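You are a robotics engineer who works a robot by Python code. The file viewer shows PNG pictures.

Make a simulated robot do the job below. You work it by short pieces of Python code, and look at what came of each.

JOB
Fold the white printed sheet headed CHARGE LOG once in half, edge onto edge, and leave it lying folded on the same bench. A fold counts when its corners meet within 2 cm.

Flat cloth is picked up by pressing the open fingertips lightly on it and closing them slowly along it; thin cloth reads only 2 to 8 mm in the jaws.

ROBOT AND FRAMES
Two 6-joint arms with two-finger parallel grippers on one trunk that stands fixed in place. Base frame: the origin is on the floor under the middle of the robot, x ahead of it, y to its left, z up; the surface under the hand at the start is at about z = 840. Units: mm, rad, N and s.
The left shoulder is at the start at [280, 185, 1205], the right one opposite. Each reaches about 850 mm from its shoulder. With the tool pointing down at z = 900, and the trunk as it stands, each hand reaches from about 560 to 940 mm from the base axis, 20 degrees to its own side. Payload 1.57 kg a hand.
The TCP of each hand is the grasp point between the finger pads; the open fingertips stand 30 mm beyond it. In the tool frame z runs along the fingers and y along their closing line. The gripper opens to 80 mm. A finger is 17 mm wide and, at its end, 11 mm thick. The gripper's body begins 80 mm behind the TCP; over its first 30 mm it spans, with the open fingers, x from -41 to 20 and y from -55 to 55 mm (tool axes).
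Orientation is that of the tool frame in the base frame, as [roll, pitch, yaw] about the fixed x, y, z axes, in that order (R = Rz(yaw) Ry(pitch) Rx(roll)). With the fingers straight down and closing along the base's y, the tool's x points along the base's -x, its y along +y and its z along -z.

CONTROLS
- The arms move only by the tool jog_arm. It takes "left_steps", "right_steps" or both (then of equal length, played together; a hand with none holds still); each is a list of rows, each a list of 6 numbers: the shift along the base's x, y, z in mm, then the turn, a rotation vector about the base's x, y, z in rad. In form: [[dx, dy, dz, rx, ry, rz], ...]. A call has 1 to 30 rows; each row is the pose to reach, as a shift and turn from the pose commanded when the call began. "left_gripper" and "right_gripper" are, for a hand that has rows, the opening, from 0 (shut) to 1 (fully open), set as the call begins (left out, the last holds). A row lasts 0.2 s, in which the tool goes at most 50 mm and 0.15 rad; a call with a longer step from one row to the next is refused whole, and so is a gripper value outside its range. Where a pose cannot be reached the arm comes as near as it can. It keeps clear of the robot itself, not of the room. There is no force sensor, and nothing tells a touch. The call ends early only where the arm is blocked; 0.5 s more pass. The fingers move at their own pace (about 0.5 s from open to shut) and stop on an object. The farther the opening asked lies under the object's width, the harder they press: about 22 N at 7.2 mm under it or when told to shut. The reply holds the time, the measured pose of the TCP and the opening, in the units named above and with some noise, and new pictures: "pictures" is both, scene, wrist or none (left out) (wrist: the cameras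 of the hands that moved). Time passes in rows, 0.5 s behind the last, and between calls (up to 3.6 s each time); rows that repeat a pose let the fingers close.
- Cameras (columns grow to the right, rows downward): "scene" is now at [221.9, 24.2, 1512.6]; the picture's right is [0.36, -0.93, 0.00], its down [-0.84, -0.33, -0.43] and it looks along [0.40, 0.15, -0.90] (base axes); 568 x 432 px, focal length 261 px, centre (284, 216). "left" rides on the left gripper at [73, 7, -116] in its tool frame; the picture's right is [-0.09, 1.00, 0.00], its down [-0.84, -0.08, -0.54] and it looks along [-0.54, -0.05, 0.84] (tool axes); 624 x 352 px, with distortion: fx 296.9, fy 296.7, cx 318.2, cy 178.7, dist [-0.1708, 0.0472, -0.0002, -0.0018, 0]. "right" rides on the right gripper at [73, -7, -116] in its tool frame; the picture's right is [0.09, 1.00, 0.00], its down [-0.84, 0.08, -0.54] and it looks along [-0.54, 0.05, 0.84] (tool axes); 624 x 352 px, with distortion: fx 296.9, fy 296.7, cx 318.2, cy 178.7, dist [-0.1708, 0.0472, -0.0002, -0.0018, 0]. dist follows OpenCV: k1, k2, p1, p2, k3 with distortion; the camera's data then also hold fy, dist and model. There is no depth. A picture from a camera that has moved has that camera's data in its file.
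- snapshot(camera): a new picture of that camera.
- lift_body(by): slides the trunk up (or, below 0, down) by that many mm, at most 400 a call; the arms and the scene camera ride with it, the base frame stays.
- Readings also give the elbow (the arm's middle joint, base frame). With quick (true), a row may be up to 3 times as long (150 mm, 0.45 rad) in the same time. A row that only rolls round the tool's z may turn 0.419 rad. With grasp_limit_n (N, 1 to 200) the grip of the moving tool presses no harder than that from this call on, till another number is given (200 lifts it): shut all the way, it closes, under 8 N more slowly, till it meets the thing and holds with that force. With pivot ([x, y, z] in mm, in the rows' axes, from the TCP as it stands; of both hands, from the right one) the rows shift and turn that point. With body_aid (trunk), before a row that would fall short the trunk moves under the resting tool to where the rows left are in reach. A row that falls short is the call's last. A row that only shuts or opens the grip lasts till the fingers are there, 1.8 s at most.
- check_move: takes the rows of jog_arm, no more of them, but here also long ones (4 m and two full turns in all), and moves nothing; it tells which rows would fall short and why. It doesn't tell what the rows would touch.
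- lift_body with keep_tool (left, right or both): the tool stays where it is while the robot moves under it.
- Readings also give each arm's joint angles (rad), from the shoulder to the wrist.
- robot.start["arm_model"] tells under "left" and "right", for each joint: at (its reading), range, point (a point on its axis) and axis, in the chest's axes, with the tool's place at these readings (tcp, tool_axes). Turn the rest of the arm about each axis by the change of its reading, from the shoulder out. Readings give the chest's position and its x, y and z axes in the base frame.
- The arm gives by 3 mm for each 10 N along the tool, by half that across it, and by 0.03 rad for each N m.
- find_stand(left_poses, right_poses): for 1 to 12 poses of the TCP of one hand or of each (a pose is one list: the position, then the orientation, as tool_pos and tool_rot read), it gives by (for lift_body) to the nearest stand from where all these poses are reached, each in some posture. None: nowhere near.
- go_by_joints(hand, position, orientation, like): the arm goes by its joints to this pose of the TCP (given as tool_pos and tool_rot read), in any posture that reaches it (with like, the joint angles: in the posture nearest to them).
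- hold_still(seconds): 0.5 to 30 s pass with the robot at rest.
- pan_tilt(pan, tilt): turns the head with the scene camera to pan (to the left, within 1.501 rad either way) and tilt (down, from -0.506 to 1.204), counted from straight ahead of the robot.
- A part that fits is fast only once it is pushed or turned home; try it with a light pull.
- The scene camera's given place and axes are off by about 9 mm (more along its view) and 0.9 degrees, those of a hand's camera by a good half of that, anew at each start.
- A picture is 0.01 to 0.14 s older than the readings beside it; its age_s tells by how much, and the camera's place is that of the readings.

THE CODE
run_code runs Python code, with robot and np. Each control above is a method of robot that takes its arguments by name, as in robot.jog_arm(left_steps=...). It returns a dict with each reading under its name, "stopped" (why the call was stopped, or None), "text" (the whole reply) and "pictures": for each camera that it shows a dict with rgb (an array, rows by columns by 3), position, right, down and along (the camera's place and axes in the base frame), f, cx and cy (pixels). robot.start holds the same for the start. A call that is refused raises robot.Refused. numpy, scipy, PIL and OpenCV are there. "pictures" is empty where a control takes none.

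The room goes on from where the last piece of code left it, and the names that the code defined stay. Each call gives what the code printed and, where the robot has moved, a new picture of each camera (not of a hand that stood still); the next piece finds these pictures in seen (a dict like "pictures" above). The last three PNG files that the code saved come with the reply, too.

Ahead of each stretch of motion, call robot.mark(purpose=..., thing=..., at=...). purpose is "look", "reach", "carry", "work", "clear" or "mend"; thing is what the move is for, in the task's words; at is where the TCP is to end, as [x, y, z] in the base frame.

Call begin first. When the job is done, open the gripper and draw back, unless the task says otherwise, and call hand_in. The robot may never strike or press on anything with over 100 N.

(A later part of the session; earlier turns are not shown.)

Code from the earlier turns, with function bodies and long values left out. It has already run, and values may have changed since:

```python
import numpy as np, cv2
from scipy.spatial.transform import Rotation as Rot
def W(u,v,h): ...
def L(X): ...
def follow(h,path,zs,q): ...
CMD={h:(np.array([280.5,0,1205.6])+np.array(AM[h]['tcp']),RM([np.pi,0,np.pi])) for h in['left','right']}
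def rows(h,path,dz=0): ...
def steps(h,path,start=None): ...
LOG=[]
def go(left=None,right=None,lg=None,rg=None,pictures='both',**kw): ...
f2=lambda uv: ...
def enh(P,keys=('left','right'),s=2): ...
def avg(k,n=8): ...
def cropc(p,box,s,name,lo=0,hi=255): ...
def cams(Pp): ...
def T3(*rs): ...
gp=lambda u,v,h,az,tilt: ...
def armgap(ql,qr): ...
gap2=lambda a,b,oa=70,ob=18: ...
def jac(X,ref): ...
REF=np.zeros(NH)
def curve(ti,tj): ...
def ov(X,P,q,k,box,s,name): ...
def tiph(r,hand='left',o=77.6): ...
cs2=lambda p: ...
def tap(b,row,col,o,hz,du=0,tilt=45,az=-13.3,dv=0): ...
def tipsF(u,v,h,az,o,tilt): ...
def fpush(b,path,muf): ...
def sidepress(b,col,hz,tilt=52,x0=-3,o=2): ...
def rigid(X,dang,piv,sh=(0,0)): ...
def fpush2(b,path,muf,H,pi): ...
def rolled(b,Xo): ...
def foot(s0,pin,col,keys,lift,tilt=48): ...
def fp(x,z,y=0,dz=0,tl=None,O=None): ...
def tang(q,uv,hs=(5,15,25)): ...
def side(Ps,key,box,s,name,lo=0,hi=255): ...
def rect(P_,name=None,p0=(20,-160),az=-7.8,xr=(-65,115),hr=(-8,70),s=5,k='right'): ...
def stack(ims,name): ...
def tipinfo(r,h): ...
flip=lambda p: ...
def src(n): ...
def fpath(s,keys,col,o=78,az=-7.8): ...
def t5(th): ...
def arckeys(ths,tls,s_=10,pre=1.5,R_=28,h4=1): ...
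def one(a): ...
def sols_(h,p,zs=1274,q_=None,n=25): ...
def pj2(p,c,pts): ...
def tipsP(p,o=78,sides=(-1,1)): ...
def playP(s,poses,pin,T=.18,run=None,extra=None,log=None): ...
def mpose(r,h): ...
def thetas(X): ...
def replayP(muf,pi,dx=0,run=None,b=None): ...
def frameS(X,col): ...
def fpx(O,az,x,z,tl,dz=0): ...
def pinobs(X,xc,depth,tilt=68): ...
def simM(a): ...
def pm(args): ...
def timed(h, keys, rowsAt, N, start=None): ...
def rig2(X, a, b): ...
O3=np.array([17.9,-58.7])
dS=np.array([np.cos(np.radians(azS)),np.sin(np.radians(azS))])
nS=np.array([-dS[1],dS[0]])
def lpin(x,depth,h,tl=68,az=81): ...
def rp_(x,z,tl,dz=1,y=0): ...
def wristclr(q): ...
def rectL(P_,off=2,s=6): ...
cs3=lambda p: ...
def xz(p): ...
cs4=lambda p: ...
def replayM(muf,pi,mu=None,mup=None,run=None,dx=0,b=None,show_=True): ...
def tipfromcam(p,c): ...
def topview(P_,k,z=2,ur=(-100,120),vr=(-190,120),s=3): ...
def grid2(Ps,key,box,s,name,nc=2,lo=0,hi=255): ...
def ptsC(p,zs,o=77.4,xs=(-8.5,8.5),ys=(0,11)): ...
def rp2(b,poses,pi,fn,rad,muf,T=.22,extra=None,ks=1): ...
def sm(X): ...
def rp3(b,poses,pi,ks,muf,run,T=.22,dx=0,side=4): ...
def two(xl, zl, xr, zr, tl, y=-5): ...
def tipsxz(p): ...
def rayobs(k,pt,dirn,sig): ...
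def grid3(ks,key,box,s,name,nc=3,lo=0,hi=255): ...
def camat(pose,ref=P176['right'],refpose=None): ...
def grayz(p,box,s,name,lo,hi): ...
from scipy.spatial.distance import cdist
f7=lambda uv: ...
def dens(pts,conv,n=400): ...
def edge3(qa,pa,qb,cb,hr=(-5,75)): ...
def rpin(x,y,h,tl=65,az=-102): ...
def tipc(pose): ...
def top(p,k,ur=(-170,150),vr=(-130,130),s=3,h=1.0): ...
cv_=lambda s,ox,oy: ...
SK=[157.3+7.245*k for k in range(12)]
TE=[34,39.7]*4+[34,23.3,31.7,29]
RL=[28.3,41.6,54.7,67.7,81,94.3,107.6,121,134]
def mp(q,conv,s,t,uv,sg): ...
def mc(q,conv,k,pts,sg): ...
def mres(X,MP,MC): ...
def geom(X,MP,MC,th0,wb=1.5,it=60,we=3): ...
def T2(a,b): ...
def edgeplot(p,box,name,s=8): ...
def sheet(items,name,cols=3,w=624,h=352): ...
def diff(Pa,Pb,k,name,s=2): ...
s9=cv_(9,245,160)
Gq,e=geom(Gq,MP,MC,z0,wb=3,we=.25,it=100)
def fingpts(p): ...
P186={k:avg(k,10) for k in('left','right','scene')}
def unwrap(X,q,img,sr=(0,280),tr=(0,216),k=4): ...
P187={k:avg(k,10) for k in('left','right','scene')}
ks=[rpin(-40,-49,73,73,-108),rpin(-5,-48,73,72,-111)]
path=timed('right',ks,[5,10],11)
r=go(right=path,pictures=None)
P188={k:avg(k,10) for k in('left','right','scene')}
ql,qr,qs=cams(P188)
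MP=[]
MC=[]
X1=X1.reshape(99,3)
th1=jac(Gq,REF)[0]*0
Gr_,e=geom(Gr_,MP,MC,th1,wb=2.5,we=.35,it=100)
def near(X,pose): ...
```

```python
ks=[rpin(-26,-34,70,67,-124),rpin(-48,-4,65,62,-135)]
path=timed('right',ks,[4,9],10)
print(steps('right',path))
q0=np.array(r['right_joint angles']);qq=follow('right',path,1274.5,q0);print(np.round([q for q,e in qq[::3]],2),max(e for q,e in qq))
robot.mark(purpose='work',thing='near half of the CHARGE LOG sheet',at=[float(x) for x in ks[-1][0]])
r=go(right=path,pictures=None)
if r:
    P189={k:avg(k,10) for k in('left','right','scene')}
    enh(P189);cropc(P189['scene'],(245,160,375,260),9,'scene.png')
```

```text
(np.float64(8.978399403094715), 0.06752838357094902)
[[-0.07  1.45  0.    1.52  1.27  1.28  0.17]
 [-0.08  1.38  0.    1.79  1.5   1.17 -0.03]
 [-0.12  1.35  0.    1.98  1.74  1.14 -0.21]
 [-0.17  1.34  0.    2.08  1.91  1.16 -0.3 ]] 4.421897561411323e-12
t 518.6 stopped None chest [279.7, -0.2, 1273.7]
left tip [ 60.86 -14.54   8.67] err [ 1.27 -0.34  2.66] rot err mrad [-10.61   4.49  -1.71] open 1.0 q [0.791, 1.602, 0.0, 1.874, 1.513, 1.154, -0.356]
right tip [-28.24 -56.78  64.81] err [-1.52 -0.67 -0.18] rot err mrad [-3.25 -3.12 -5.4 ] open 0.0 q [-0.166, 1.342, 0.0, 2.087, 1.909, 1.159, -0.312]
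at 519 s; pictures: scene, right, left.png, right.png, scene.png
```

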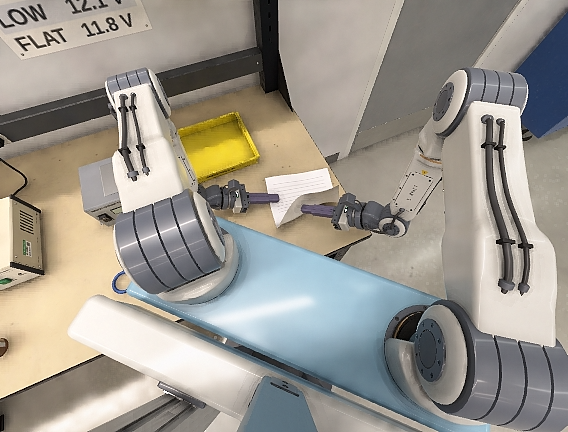

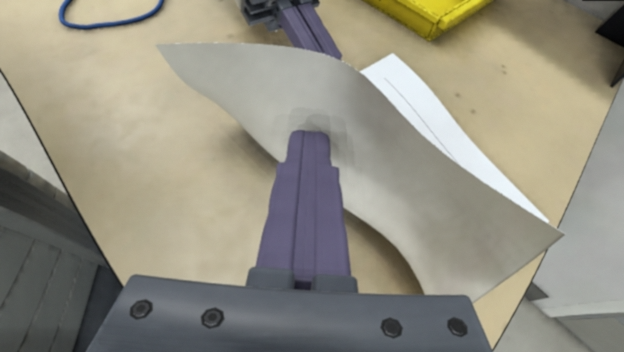

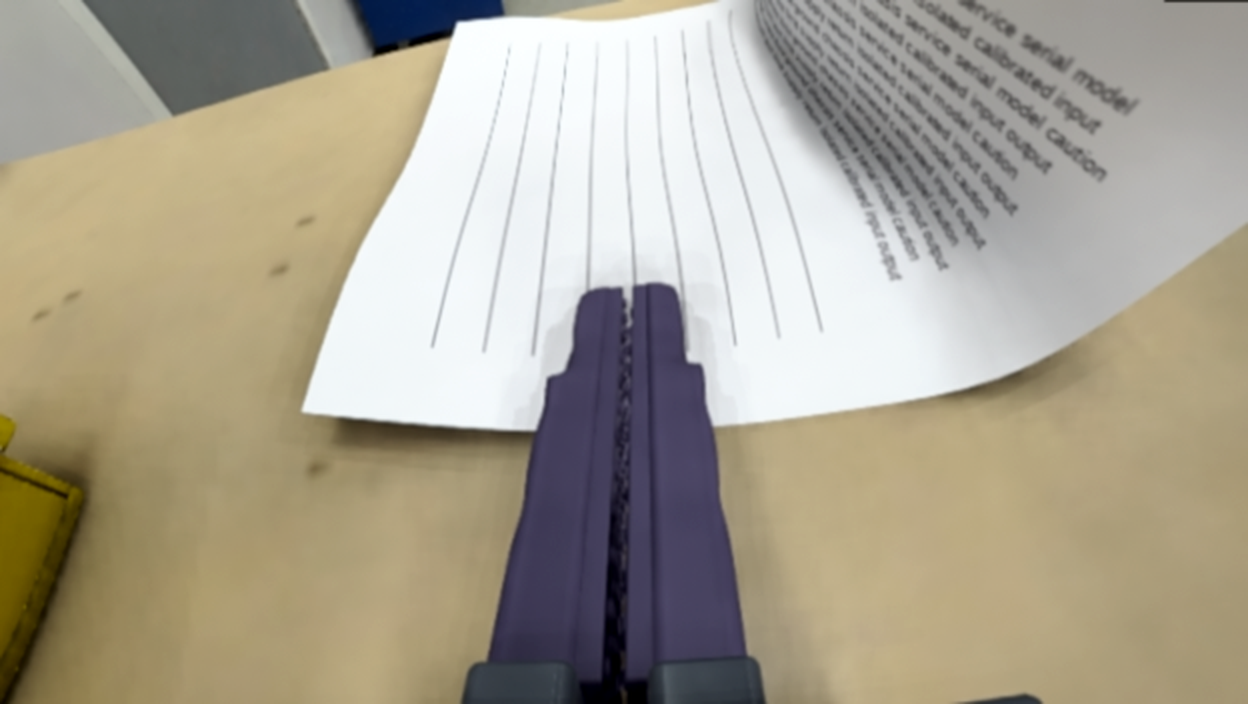

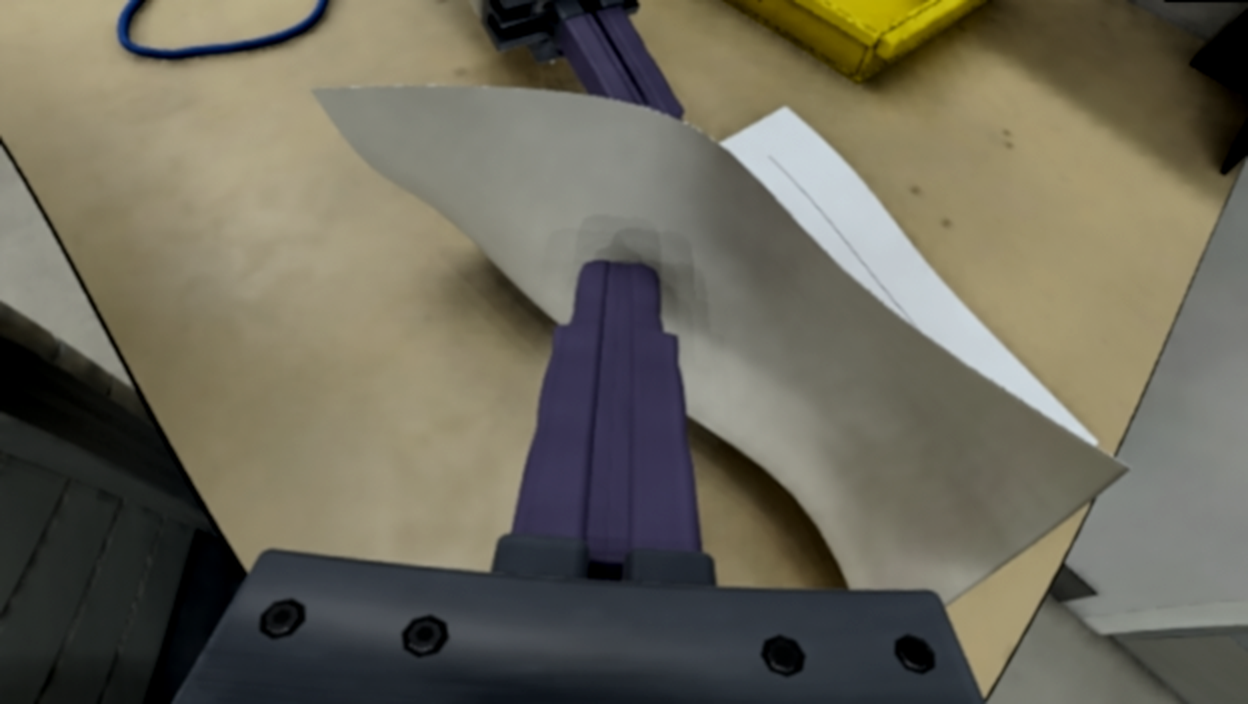

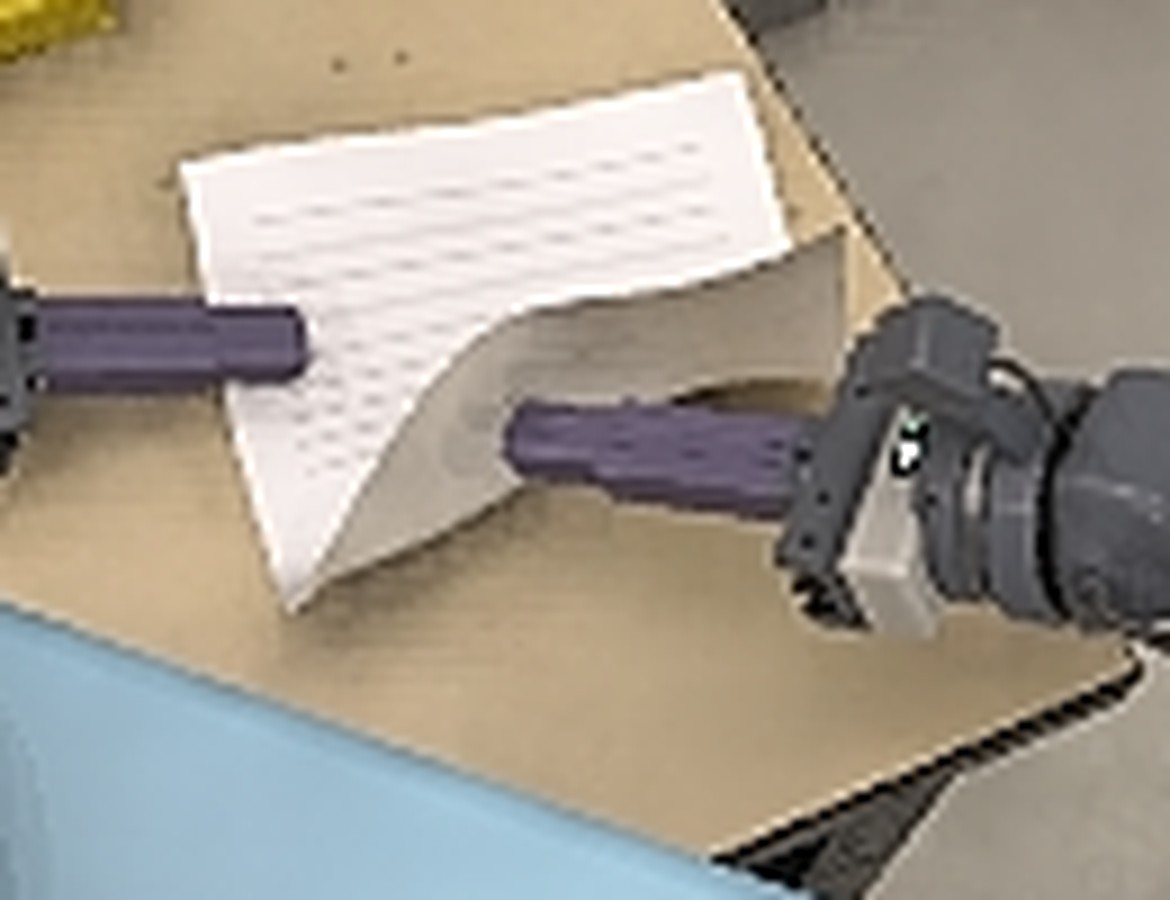

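```python
ks=[rpin(-20,-3,69,60,-134),rpin(8,-4,64,58,-132)]
path=timed('right',ks,[5,10],11)
robot.mark(purpose='work',thing='near half of the CHARGE LOG sheet',at=[float(x) for x in ks[-1][0]])
r=go(right=path,pictures=None)
if r:
    P190={k:avg(k,10) for k in('left','right','scene')}
    enh(P190);cropc(P190['scene'],(245,160,375,260),9,'scene.png')
```

```text
t 522.0 stopped None chest [279.7, -0.2, 1273.7]
left tip [ 60.94 -14.61   8.67] err [ 1.34 -0.41  2.66] rot err mrad [-10.61   4.49  -1.71] open 1.0 q [0.791, 1.602, 0.0, 1.874, 1.513, 1.154, -0.356]
right tip [ 26.54 -65.79  64.77] err [-1.68 -0.22  0.7 ] rot err mrad [-0.32 -4.4  -4.88] open 0.0 q [-0.25, 1.288, 0.0, 1.909, 1.841, 1.03, -0.068]
at 522 s; pictures: scene, right, left.png, right.png, scene.png
```

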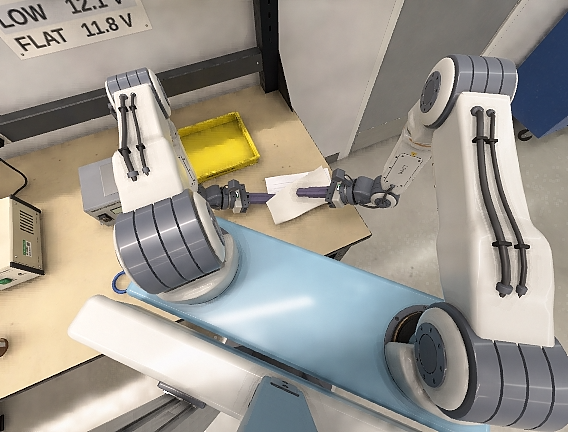

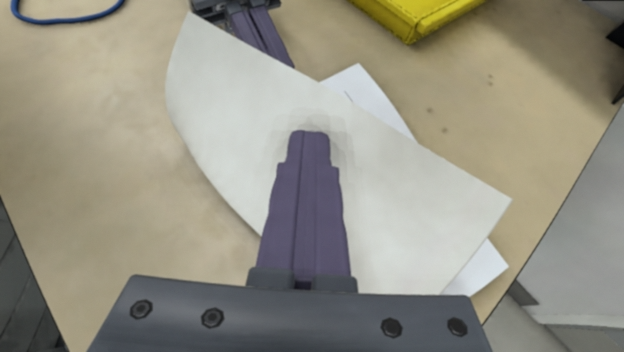

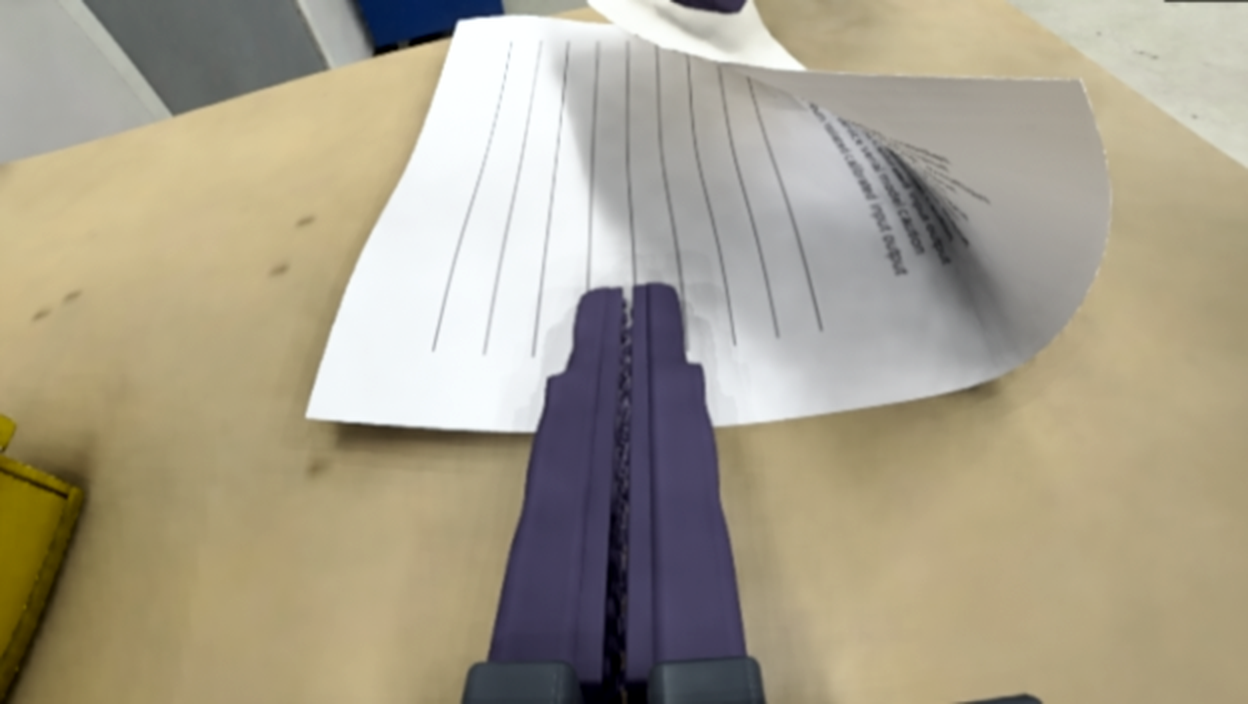

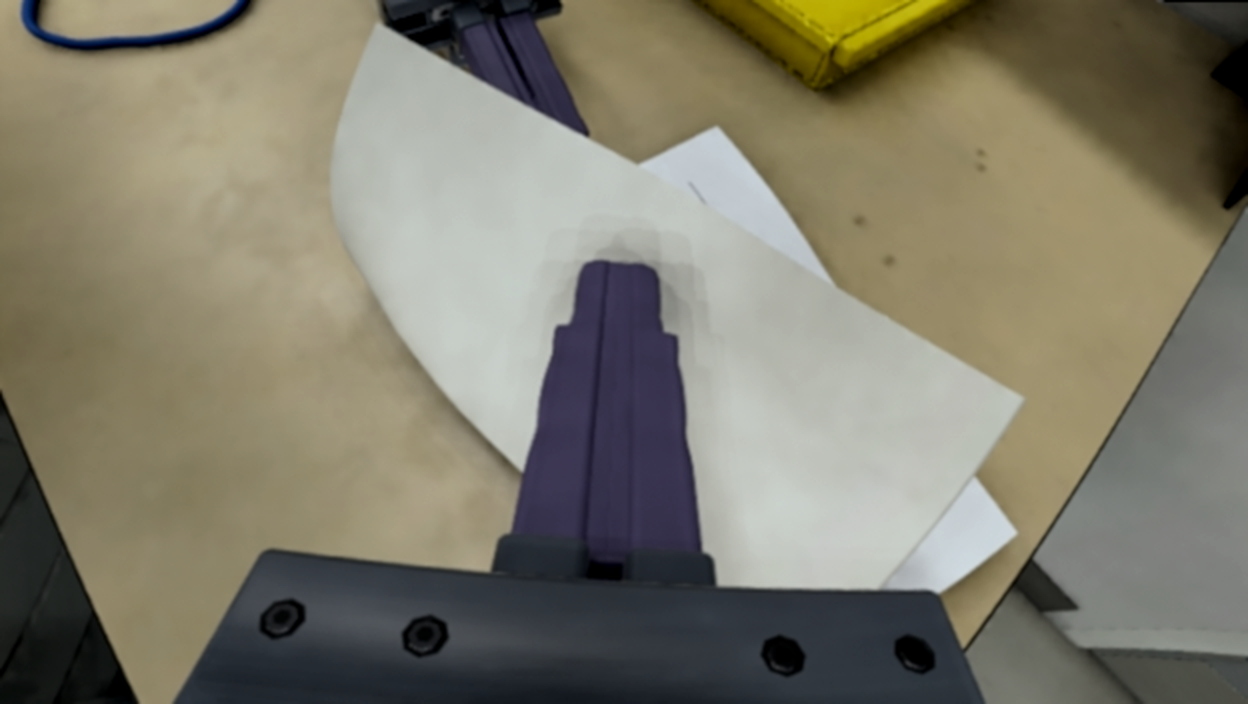

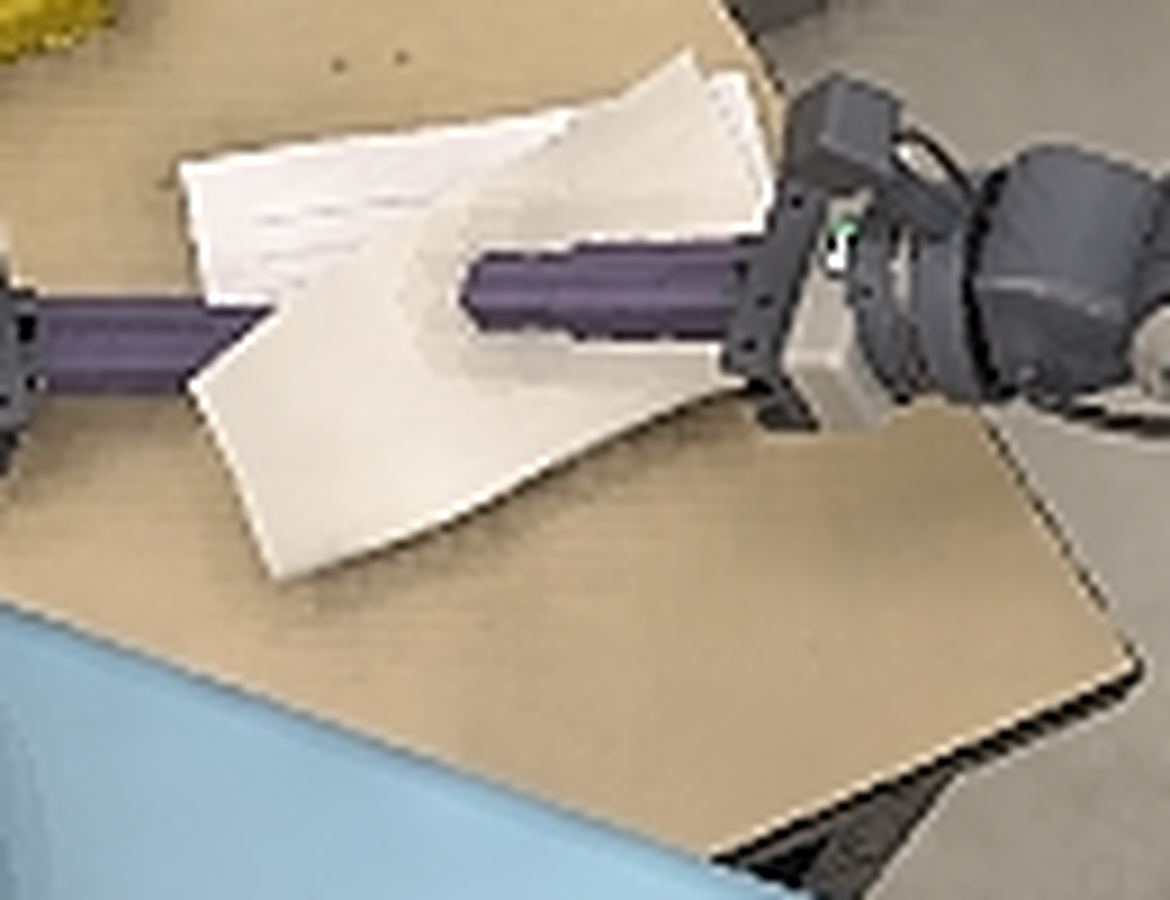

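```python
def tip3(r):
    T=np.array(r['right_tool_pos']);R=Rot.from_euler('xyz',r['right_tool_rot']).as_matrix()
    c=[L(T+R@np.array([x,0,30])) for x in(-8.5,8.5)];return xz(min(c,key=lambda p:p[2]))
def locate(Cp,Dp,T):
    Cp,Dp,T=map(np.array,(Cp,Dp,T));e=(Cp-Dp);n=np.linalg.norm(e);t=(T-Dp)@e/n;d=np.linalg.norm(T-Dp-t*e/n);return 'edge %.0f t %.0f from edge %.0f yaw %.1f'%(n,t*216/n,d,np.degrees(np.arctan2(e[0],-e[1])))
ql,qr,qs=cams(P190)
Cp=T2((qr,f2((1024,399))),(qs,s9((691,48))));Dp=T3((ql,f2((1082,79))),(qr,f2((379,23))),(qs,s9((187,385))));print(Cp,xz(Dp[0]),Dp[1],tip3(r))
print(locate(Cp[0],xz(Dp[0]),tip3(r)))
print('A',T2((ql,f2((306,418))),(qr,f2((717,126)))),'B',T2((ql,f2((458,20))),(qr,f2((1018,533)))))
```

```text
([66.2, -90.2, 99.2], 1.3) [-21.2  96.7  94.3] [0.5, 0.2, 0.4] [ 7.4 -9.3 57.6]
edge 206 t 112 from edge 44 yaw 25.1
A ([111.7, 79.2, 12.5], 0.3) B ([110.2, -135.3, 12.1], 1.2)
at 522 s; pictures: none, as the robot has not moved
```

```python
ks=[rpin(34,-15,55,57,-133),rpin(57,-26,40,55,-134)]
path=timed('right',ks,[5,10],11)
robot.mark(purpose='work',thing='near half of the CHARGE LOG sheet',at=[float(x) for x in ks[-1][0]])
r=go(right=path,pictures=None)
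if r:
    P191={k:avg(k,10) for k in('left','right','scene')}
    enh(P191);cropc(P191['scene'],(245,160,375,260),9,'scene.png');print(tip3(r))
```

```text
t 524.5 stopped None chest [279.7, -0.2, 1273.7]
left tip [ 60.88 -14.6    8.67] err [ 1.34 -0.41  2.66] rot err mrad [-10.5    5.22  -3.57] open 1.0 q [0.791, 1.602, 0.0, 1.874, 1.513, 1.154, -0.356]
right tip [ 72.04 -95.02  40.12] err [-0.61  0.75  0.09] rot err mrad [-2.24 -3.88  3.4 ] open 0.0 q [-0.26, 1.349, 0.0, 1.682, 1.768, 0.937, 0.127]
[ 56.9 -30.4  33.2]
at 524 s; pictures: scene, right, left.png, right.png, scene.png
```

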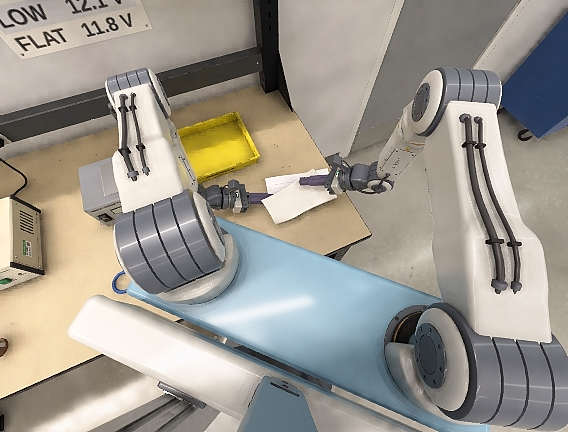

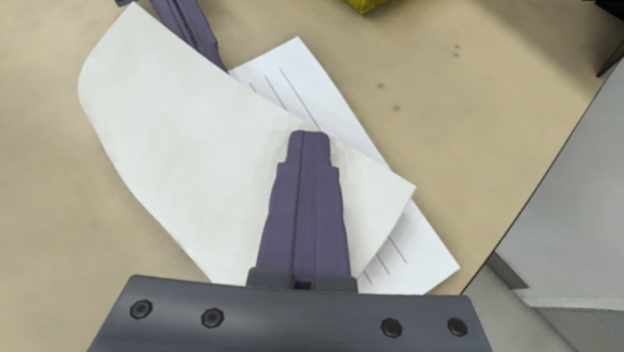

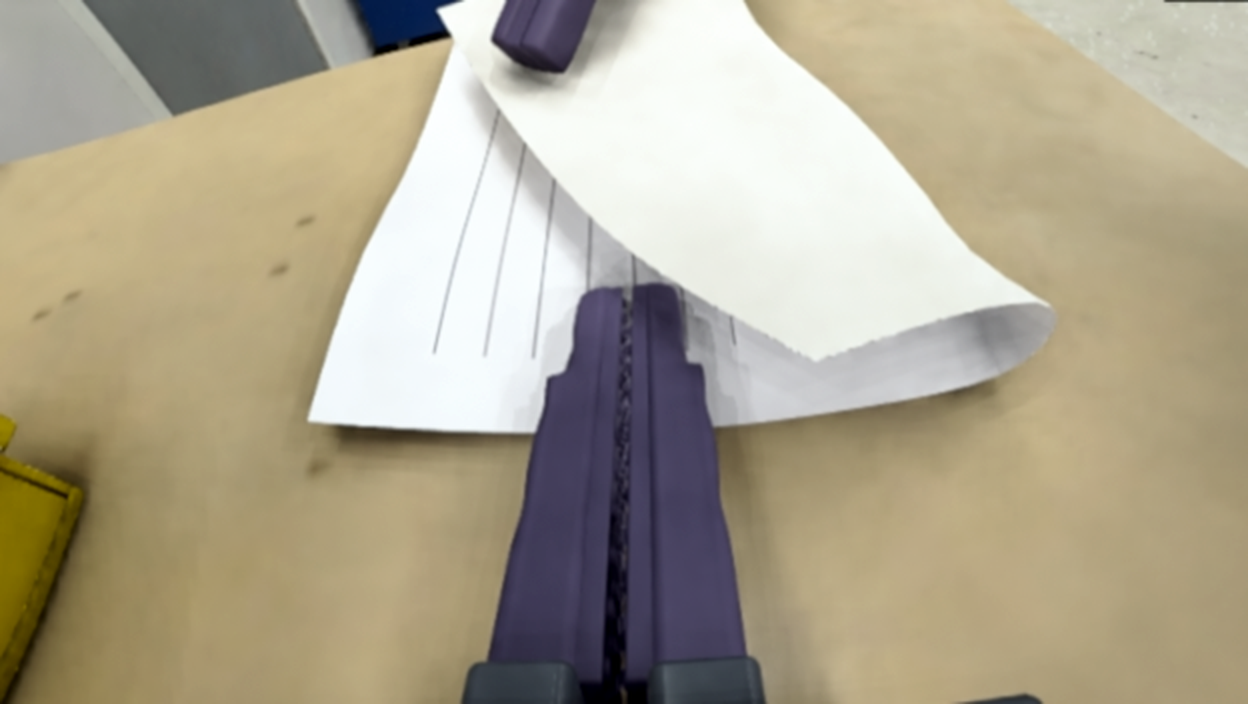

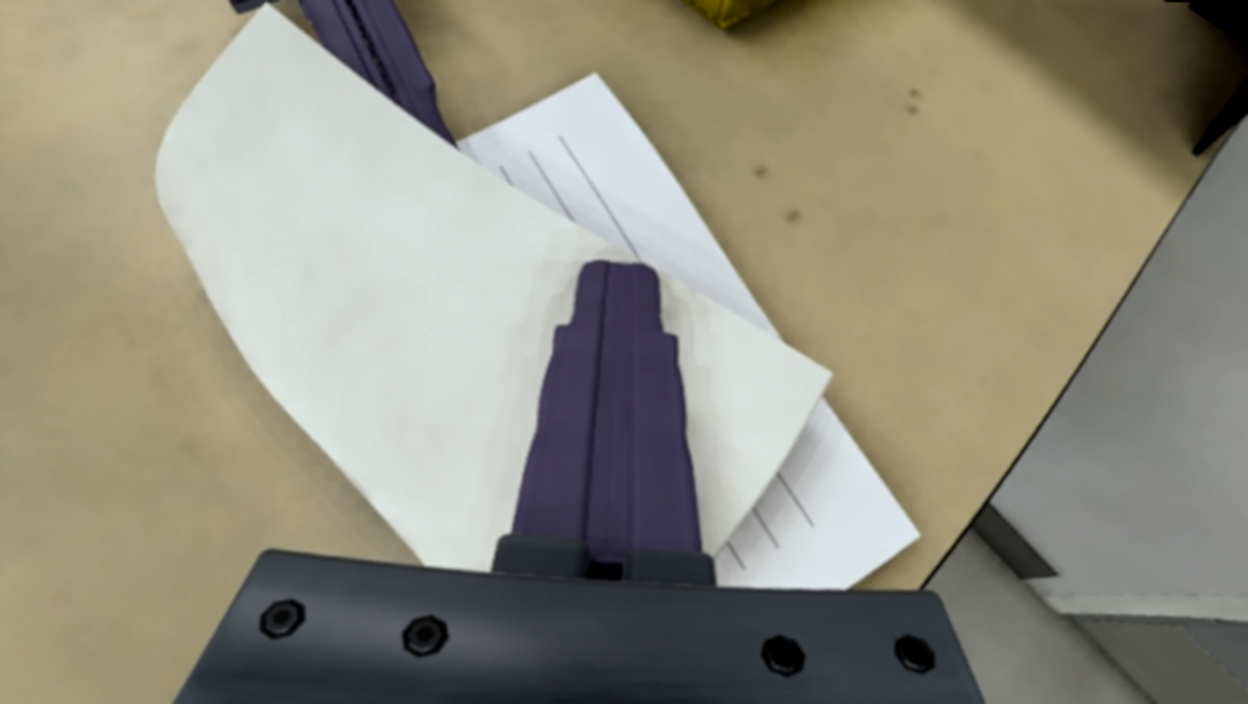

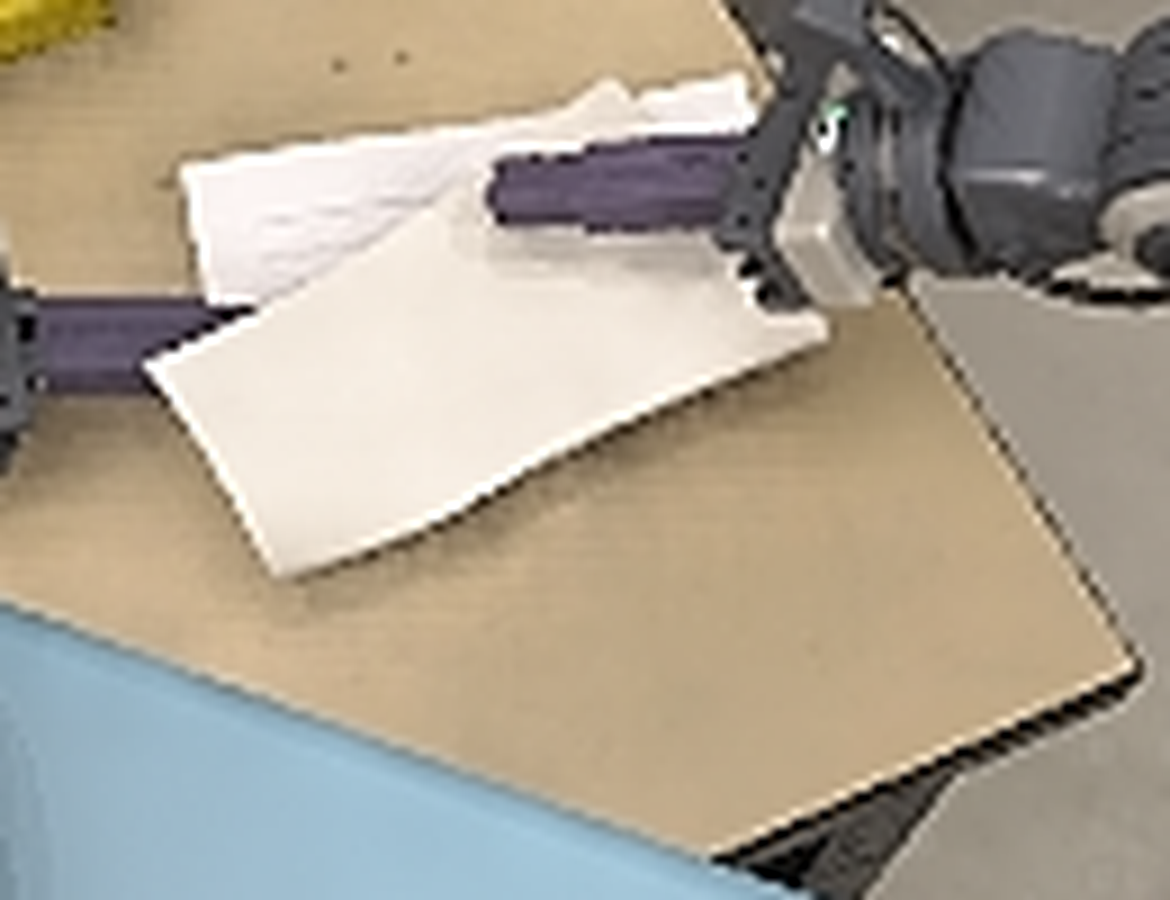

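```python
ql,qr,qs=cams(P191)
Cp=T2((qr,f2((833,374))),(ql,f2((436,9))));Dp=T3((ql,f2((817,361))),(qr,f2((267,3))),(qs,s9((143,364))));print(Cp,xz(Dp[0]),Dp[1],tip3(r))
print(locate(Cp[0],xz(Dp[0]),tip3(r)))
cb=dens([(817,361),(750,327),(680,288),(620,243),(560,186),(510,125),(470,68),(436,9)],f2,600)
for o in edge3(qr,[f2(p) for p in[(330,50),(400,106),(458,147),(520,187),(580,225),(640,261),(720,305),(780,341)]],ql,cb,hr=(0,90)): print(o)
cb=dens([(817,361),(870,341),(930,321),(990,306),(1035,304),(1056,320),(1040,350),(1000,375),(950,391),(850,410)],f2,600)
for o in edge3(qr,[f2(p) for p in[(230,45),(195,90),(168,128),(155,175),(162,205)]],ql,cb,hr=(0,90)): print(o)
for i in(26,27,28,29,30): print(i,[np.round(x,1).tolist() for x in tiph(LOG[i],'left',LOG[i]['left_opening'])])
```

```text
([99.9, -80.1, 39.7], 0.8) [  4.6 107.9  64.6] [0.4, 0.6, 0.8] [ 56.9 -30.4  33.2]
edge 212 t 152 from edge 21 yaw 26.9
[[16.3, 88.4, 53.7]]
[[29.3, 64.0, 42.8]]
[[40.3, 43.2, 37.1]]
[[51.8, 21.2, 33.8]]
[[62.2, 0.1, 32.3]]
[[72.2, -19.9, 32.1]]
[[84.5, -45.1, 34.6]]
[[93.1, -63.7, 36.0]]
[[-12.8, 108.6, 54.3], [-11.9, 100.5, 59.6]]
[[-29.5, 102.0, 48.1], [-27.7, 93.3, 54.3]]
[[-42.4, 94.2, 44.4], [-41.0, 89.4, 48.1]]
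[]
[[-57.5, 81.3, 27.6], [-55.9, 77.3, 31.2]]
26 [[-1.8, 40.9, 46.6], [21.8, -36.2, 46.6]]
27 [[-1.5, 35.1, 12.8], [22.2, -41.9, 12.8]]
28 [[9.6, 10.2, 3.3], [13.8, -70.2, 3.4]]
29 [[7.5, 11.3, -0.0], [11.7, -69.1, -0.3]]
30 [[7.4, 11.3, -0.0], [11.6, -69.1, -0.3]]
at 524 s; pictures: none, as the robot has not moved
```

```python
print([ (np.round(j['range'],2).tolist()) for j in robot.start['arm_model']['right']['joints']] if 'joints' in robot.start['arm_model']['right'] else robot.start['arm_model']['right'].keys())
def cpose(x,y,h,az,tl):
    # pose whose lowest fingertip edge is centred on sheet point (x,y,h)
    p=gp(0,0,0,az,tl);T,R=p;c=min([T+R@np.array([s,0,30]) for s in(-8.5,8.5)],key=lambda a:a[2]) if abs(tl)>3 else T+R[:,2]*30
    q_=O3+dS*x+nS*y;return (T+W(q_[0],q_[1],h)-c,R)
ks=[cpose(50,-24,27,-148,42),cpose(46,-24,18,-162,28),cpose(46,-24,4,-163,25),cpose(68,-38,4,-176,22),cpose(88,-50,4,-190,18),cpose(88,-50,4,-190,5)]
path=timed('right',ks,[4,8,12,17,22,25],25)
q0=np.array(r['right_joint angles']);qq=follow('right',path,1274.5,q0);print(np.round([q for q,e in qq[::3]],2),max(e for q,e in qq),steps('right',path))
print(robot.check_move(right_steps=rows('right',path))['text'])
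print([round(armgap(r['left_joint angles'],q)) for q,e in qq[::4]],[round(gap2(CMD['left'],p,0,45)) for p in path[::4]])
```

```text
dict_keys(['at', 'range', 'point', 'axis', 'slides', 'tcp', 'tool_axes'])
[[-0.3   1.31  0.    1.76  1.89  0.88  0.09]
 [-0.42  1.22  0.    1.89  2.23  0.72  0.03]
 [-0.56  1.16  0.    1.91  2.53  0.46  0.09]
 [-0.59  1.18  0.    1.86  2.55  0.36  0.14]
 [-0.61  1.19  0.    1.82  2.55  0.31  0.18]
 [-0.62  1.19  0.    1.76  2.67  0.22  0.22]
 [-0.63  1.21  0.    1.68  2.86  0.11  0.21]
 [-0.64  1.22  0.    1.59  2.33 -0.03  0.87]
 [-0.68  1.27  0.    1.38  2.86 -0.37  0.36]] 20.633688601089236 (np.float64(6.831462638570934), 0.1069473872703319)
right hand would fall short: row 24, 25 (row 24: joint 4 at its end (1 is at the shoulder); short by 4.0 mm and 0.052 rad; no clear posture reaches the last pose from here; it does with the tool turned by [0.209, 0.14, 0.017] rad about the base axes; with body_aid the robot looks for a place from which the rows are in reach)
[355, 334, 306, 298, 295, 295, 284] [56, 42, 35, 36, 55, 67, 74]
at 524 s; pictures: scene
```

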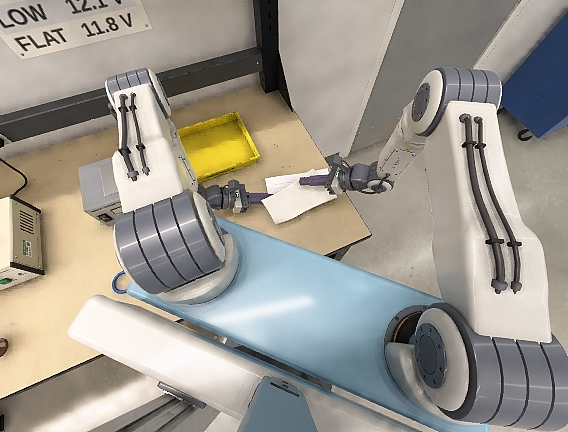

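```python
ks=[cpose(49,-26,26,-143,44),cpose(46,-24,10,-148,33)]
path=timed('right',ks,[4,9],10)
chk=timed('right',[cpose(46,-24,4,-148,33),cpose(68,-38,4,-162,32),cpose(90,-52,4,-176,30)],[2,7,12],12,start=ks[-1])
qq=follow('right',path+chk,1274.5,q0);print(np.round([q for q,e in qq[::3]],2),max(e for q,e in qq),steps('right',path))
robot.mark(purpose='work',thing='near half of the CHARGE LOG sheet',at=[float(x) for x in ks[-1][0]])
r=go(right=path,rg=0.5,pictures=None)
if r:
    P192={k:avg(k,10) for k in('left','right','scene')}
    enh(P192);cropc(P192['scene'],(245,160,375,260),9,'scene.png');print(tip3(r),[xz(np.array(p)).tolist() for p in tiph(r,'right',40)])
```

```text
[[-0.29  1.32  0.    1.75  1.86  0.88  0.1 ]
 [-0.38  1.25  0.    1.85  2.08  0.75  0.05]
 [-0.45  1.22  0.    1.86  2.2   0.61  0.08]
 [-0.49  1.21  0.    1.84  2.21  0.52  0.13]
 [-0.49  1.23  0.    1.83  2.24  0.52  0.12]
 [-0.52  1.23  0.    1.82  2.43  0.49  0.12]
 [-0.54  1.23  0.    1.79  2.61  0.44  0.12]
 [-0.57  1.23  0.    1.75  2.78  0.36  0.12]] 1.495715200563434e-11 (np.float64(4.197587819363806), 0.07000642798844713)
t 526.7 stopped None chest [279.7, -0.2, 1273.7]
left tip [ 60.88 -14.6    8.67] err [ 1.34 -0.41  2.66] rot err mrad [-10.5    5.22  -3.57] open 1.0 q [0.791, 1.602, 0.0, 1.874, 1.513, 1.154, -0.356]
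right tip [ 65.52 -86.71  15.16] err [ 0.35 -0.08  0.51] rot err mrad [-4.13 -3.82  1.37] open 40.2 q [-0.487, 1.213, 0.0, 1.843, 2.22, 0.522, 0.115]
[ 46.5 -24.1  10.5] [[29.4, -5.2, 10.4], [63.6, -43.0, 10.7]]
at 527 s; pictures: scene, right, left.png, right.png, scene.png
```

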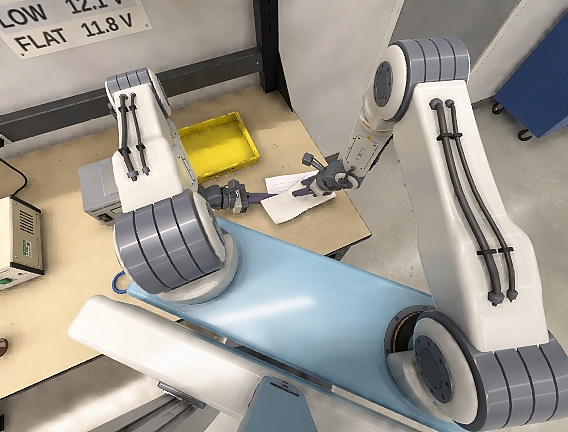

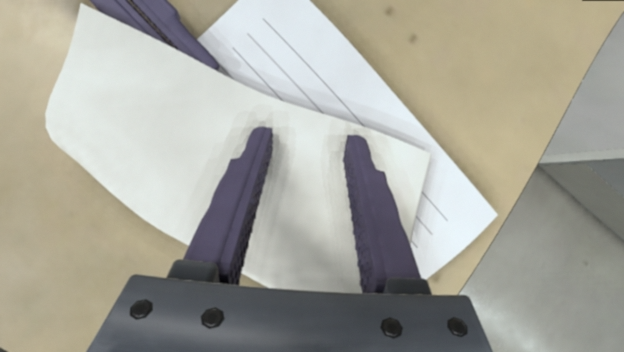

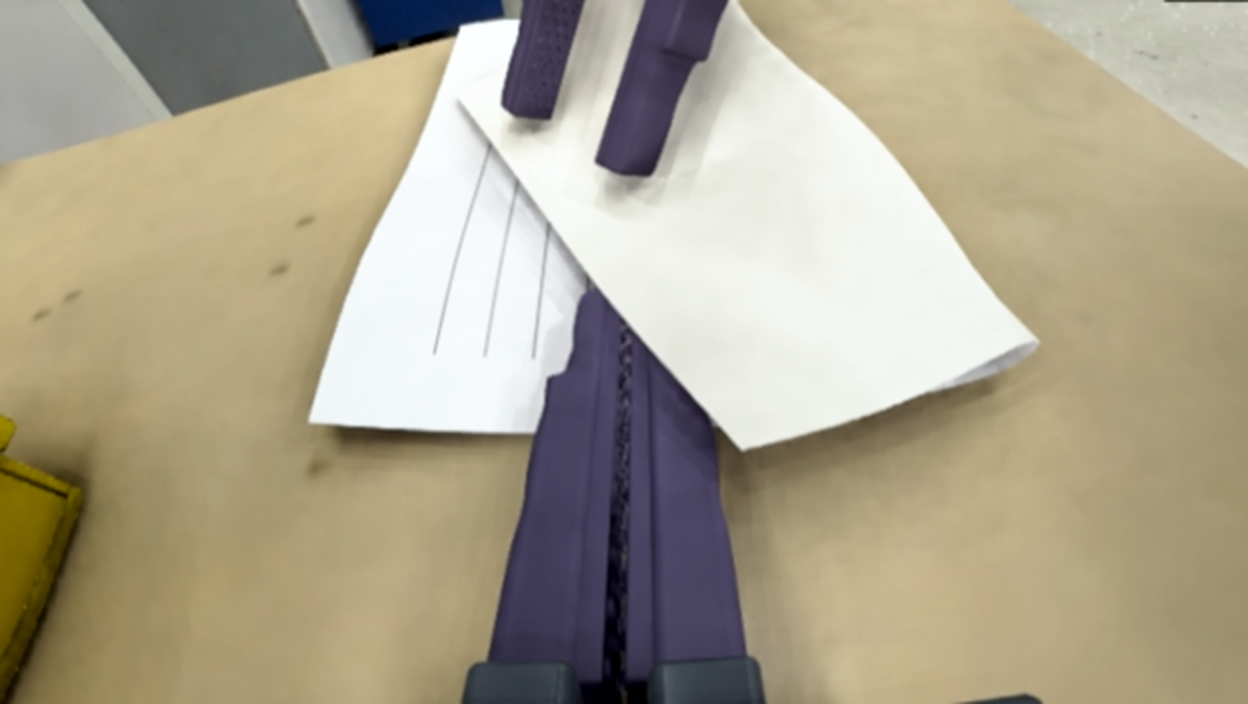

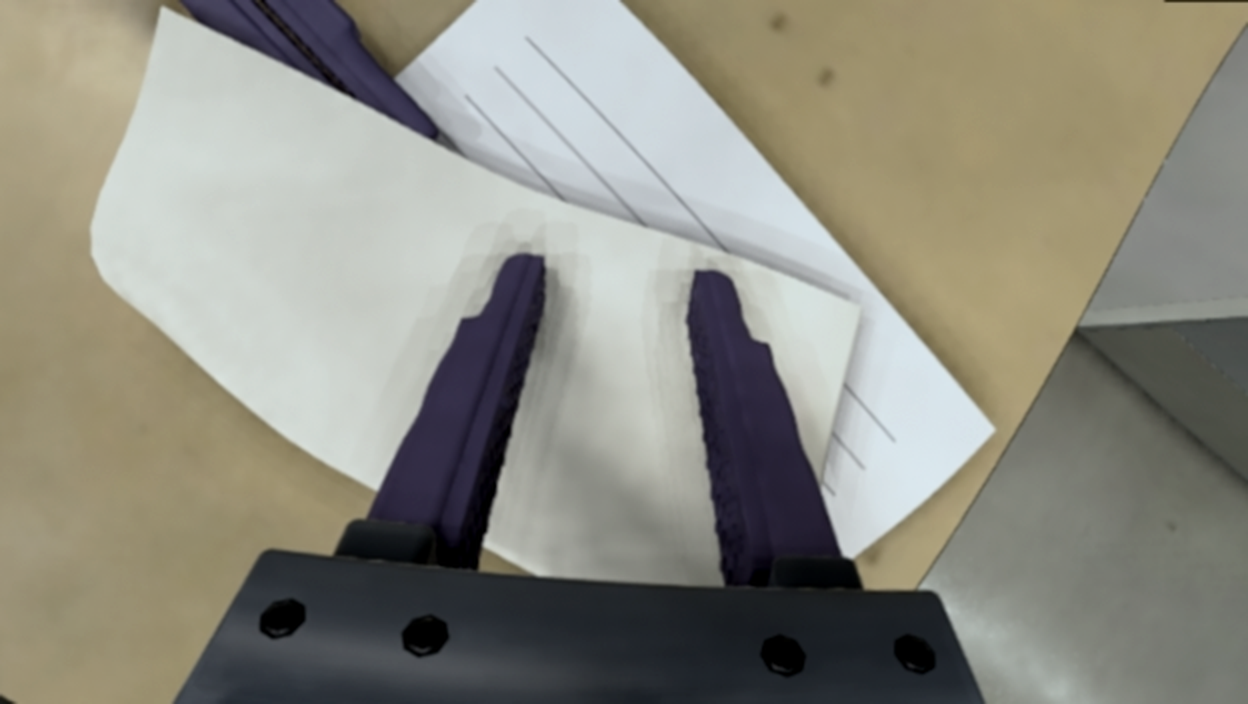

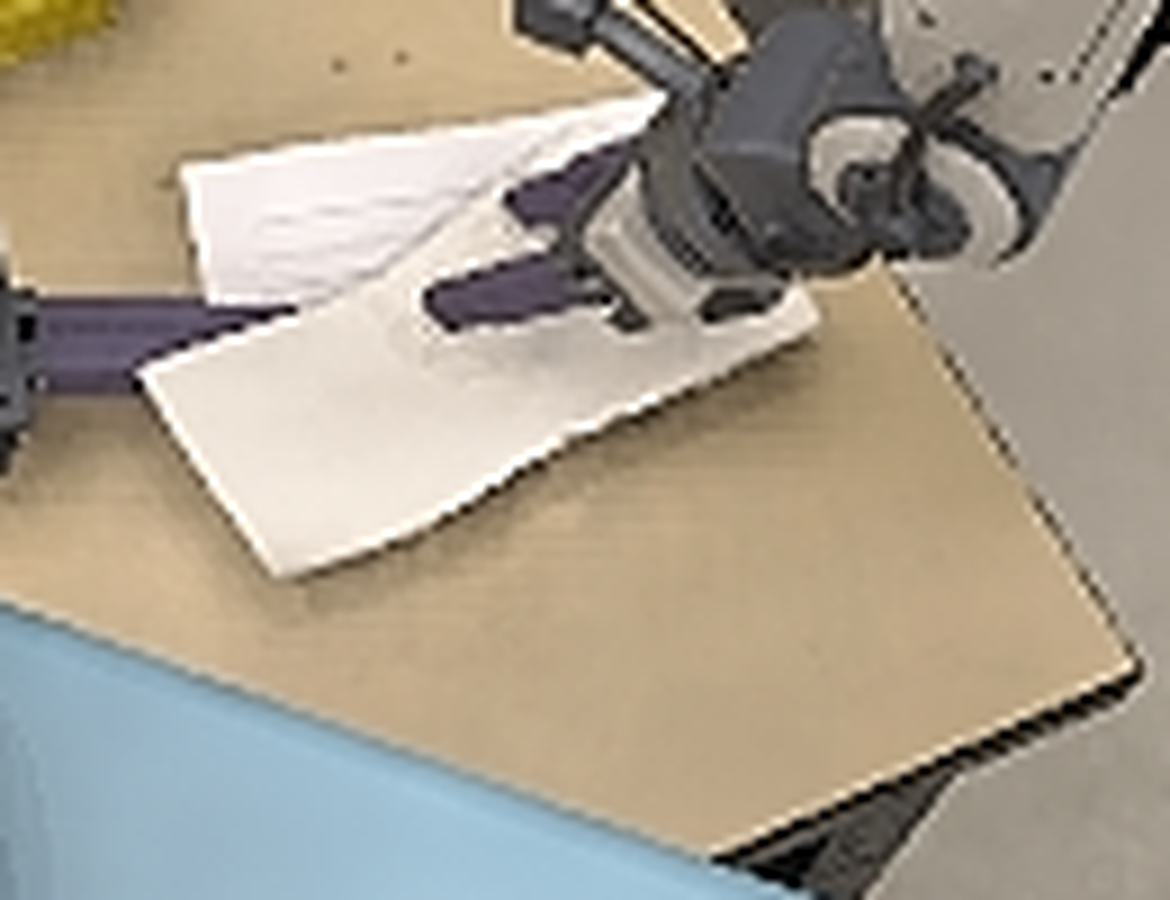

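```python
ql,qr,qs=cams(P192)
Cp=np.array(T2((qr,f2((861,303))),(ql,f2((457,99))))[0]);Dp=xz(T3((ql,f2((743,450))),(qr,f2((162,6))),(qs,s9((135,374))))[0]);print(Cp,Dp,np.linalg.norm(Cp-Dp))
Bp=np.array(T2((qr,f2((997,431))),(ql,f2((460,26))))[0]);print(Bp)
tips=np.array([xz(np.array(p)) for p in tiph(r,'right',40)])
for p in tips: print(locate(Cp,Dp,p))
e=Cp[:2]-Dp[:2];yaw=np.arctan2(e[0],-e[1]);print(np.degrees(yaw))
R2=lambda a:np.array([[np.cos(a),-np.sin(a)],[np.sin(a),np.cos(a)]])
ctr=tips[:,:2].mean(0);tgt=Bp[:2]+R2(-yaw)@(ctr-Cp[:2]);print(ctr,tgt)
piv=np.linalg.solve(np.eye(2)-R2(-yaw),tgt-R2(-yaw)@ctr);print('pivot',piv)
```

```text
[103.2 -75.3   4.1] [ 12.4 110.8  46.7] 211.40626764597118
[ 110.8 -138.4    8.2]
edge 211 t 119 from edge 38 yaw 26.0
edge 211 t 168 from edge 22 yaw 26.0
26.008198283454593
[ 46.5 -24.1] [ 82.29 -67.52]
pivot [ -29.61 -123.3 ]
at 527 s; pictures: none, as the robot has not moved
```

```python
def dragp(a,h,tl=32):
    p=piv+R2(-np.radians(a))@(ctr-piv);return cpose(p[0]-.5,p[1],h,-148-a,tl)
ks=[dragp(0,2.3,33),dragp(0,2.3,33),dragp(9,2.3,32.5)]
path=timed('right',ks,[4,6,12],13)
robot.mark(purpose='work',thing='near half of the CHARGE LOG sheet',at=[float(x) for x in ks[-1][0]])
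r=go(right=path,pictures=None)
if r:
    P193={k:avg(k,10) for k in('left','right','scene')}
    enh(P193);cropc(P193['scene'],(245,160,375,260),9,'scene.png');print([xz(np.array(p)).tolist() for p in tiph(r,'right',40)])
```

```text
Traceback (most recent call last):
  File "code588", line 5, in cpose
    p=gp(0,0,0,az,tl);T,R=p;c=min([T+R@np.array([s,0,30]) for s in(-8.5,8.5)],key=lambda a:a[2]) if abs(tl)>3 else T+R[:,2]*30
  File "code94", line 2, in <lambda>
    gp=lambda u,v,h,az,tilt:lyaw(u,v,h,az-90,tilt)
                            ~~~~^^^^^^^^^^^^^^^^^^
  File "code24", line 6, in lyaw
    tip=W(cu,cv,h)-e*6
        ~^^^^^^^^^
  File "code6", line 4, in W
    def W(u,v,h): return ctr+U*u+V*v+Z*(ZT+h)
                         ~~~^~~~
ValueError: operands could not be broadcast together with shapes (2,) (3,)
at 527 s; pictures: none, as the robot has not moved
```

```python
fc=ctr.copy();ctr=np.array([545.69,146.6,0.]);chk_=lpin(33,27,5.7)[0]-CMD['left'][0];print(chk_,W(0,0,0))
assert np.abs(chk_).max()<0.05
def dragp(a,h,tl=32):
    p=piv+R2(-np.radians(a))@(fc-piv);return cpose(p[0]-.5,p[1],h,-148-a,tl)
ks=[dragp(0,2.3,33),dragp(0,2.3,33),dragp(9,2.3,32.5)]
path=timed('right',ks,[4,6,12],13);print(steps('right',path))
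robot.mark(purpose='work',thing='near half of the CHARGE LOG sheet',at=[float(x) for x in ks[-1][0]])
r=go(right=path,pictures=None)
if r:
    P193={k:avg(k,10) for k in('left','right','scene')}
    enh(P193);cropc(P193['scene'],(245,160,375,260),9,'scene.png');print([xz(np.array(p)).tolist() for p in tiph(r,'right',40)])
```

```text
[-0. -0.  0.] [545.69 146.6  840.3 ]
(np.float64(5.055134043700932), 0.04351829145903735)
t 529.7 stopped None chest [279.7, -0.2, 1273.7]
left tip [ 60.88 -14.6    8.67] err [ 1.34 -0.41  2.66] rot err mrad [-10.5    5.22  -3.57] open 1.0 q [0.791, 1.602, 0.0, 1.874, 1.513, 1.154, -0.356]
right tip [  77.46 -102.69    7.31] err [-0.31  0.51  0.43] rot err mrad [-4.04 -2.55 -0.96] open 40.2 q [-0.501, 1.237, 0.0, 1.813, 2.398, 0.499, 0.106]
[[46.4, -15.5, 2.6], [74.2, -58.3, 2.9]]
at 530 s; pictures: scene, right, left.png, right.png, scene.png
```

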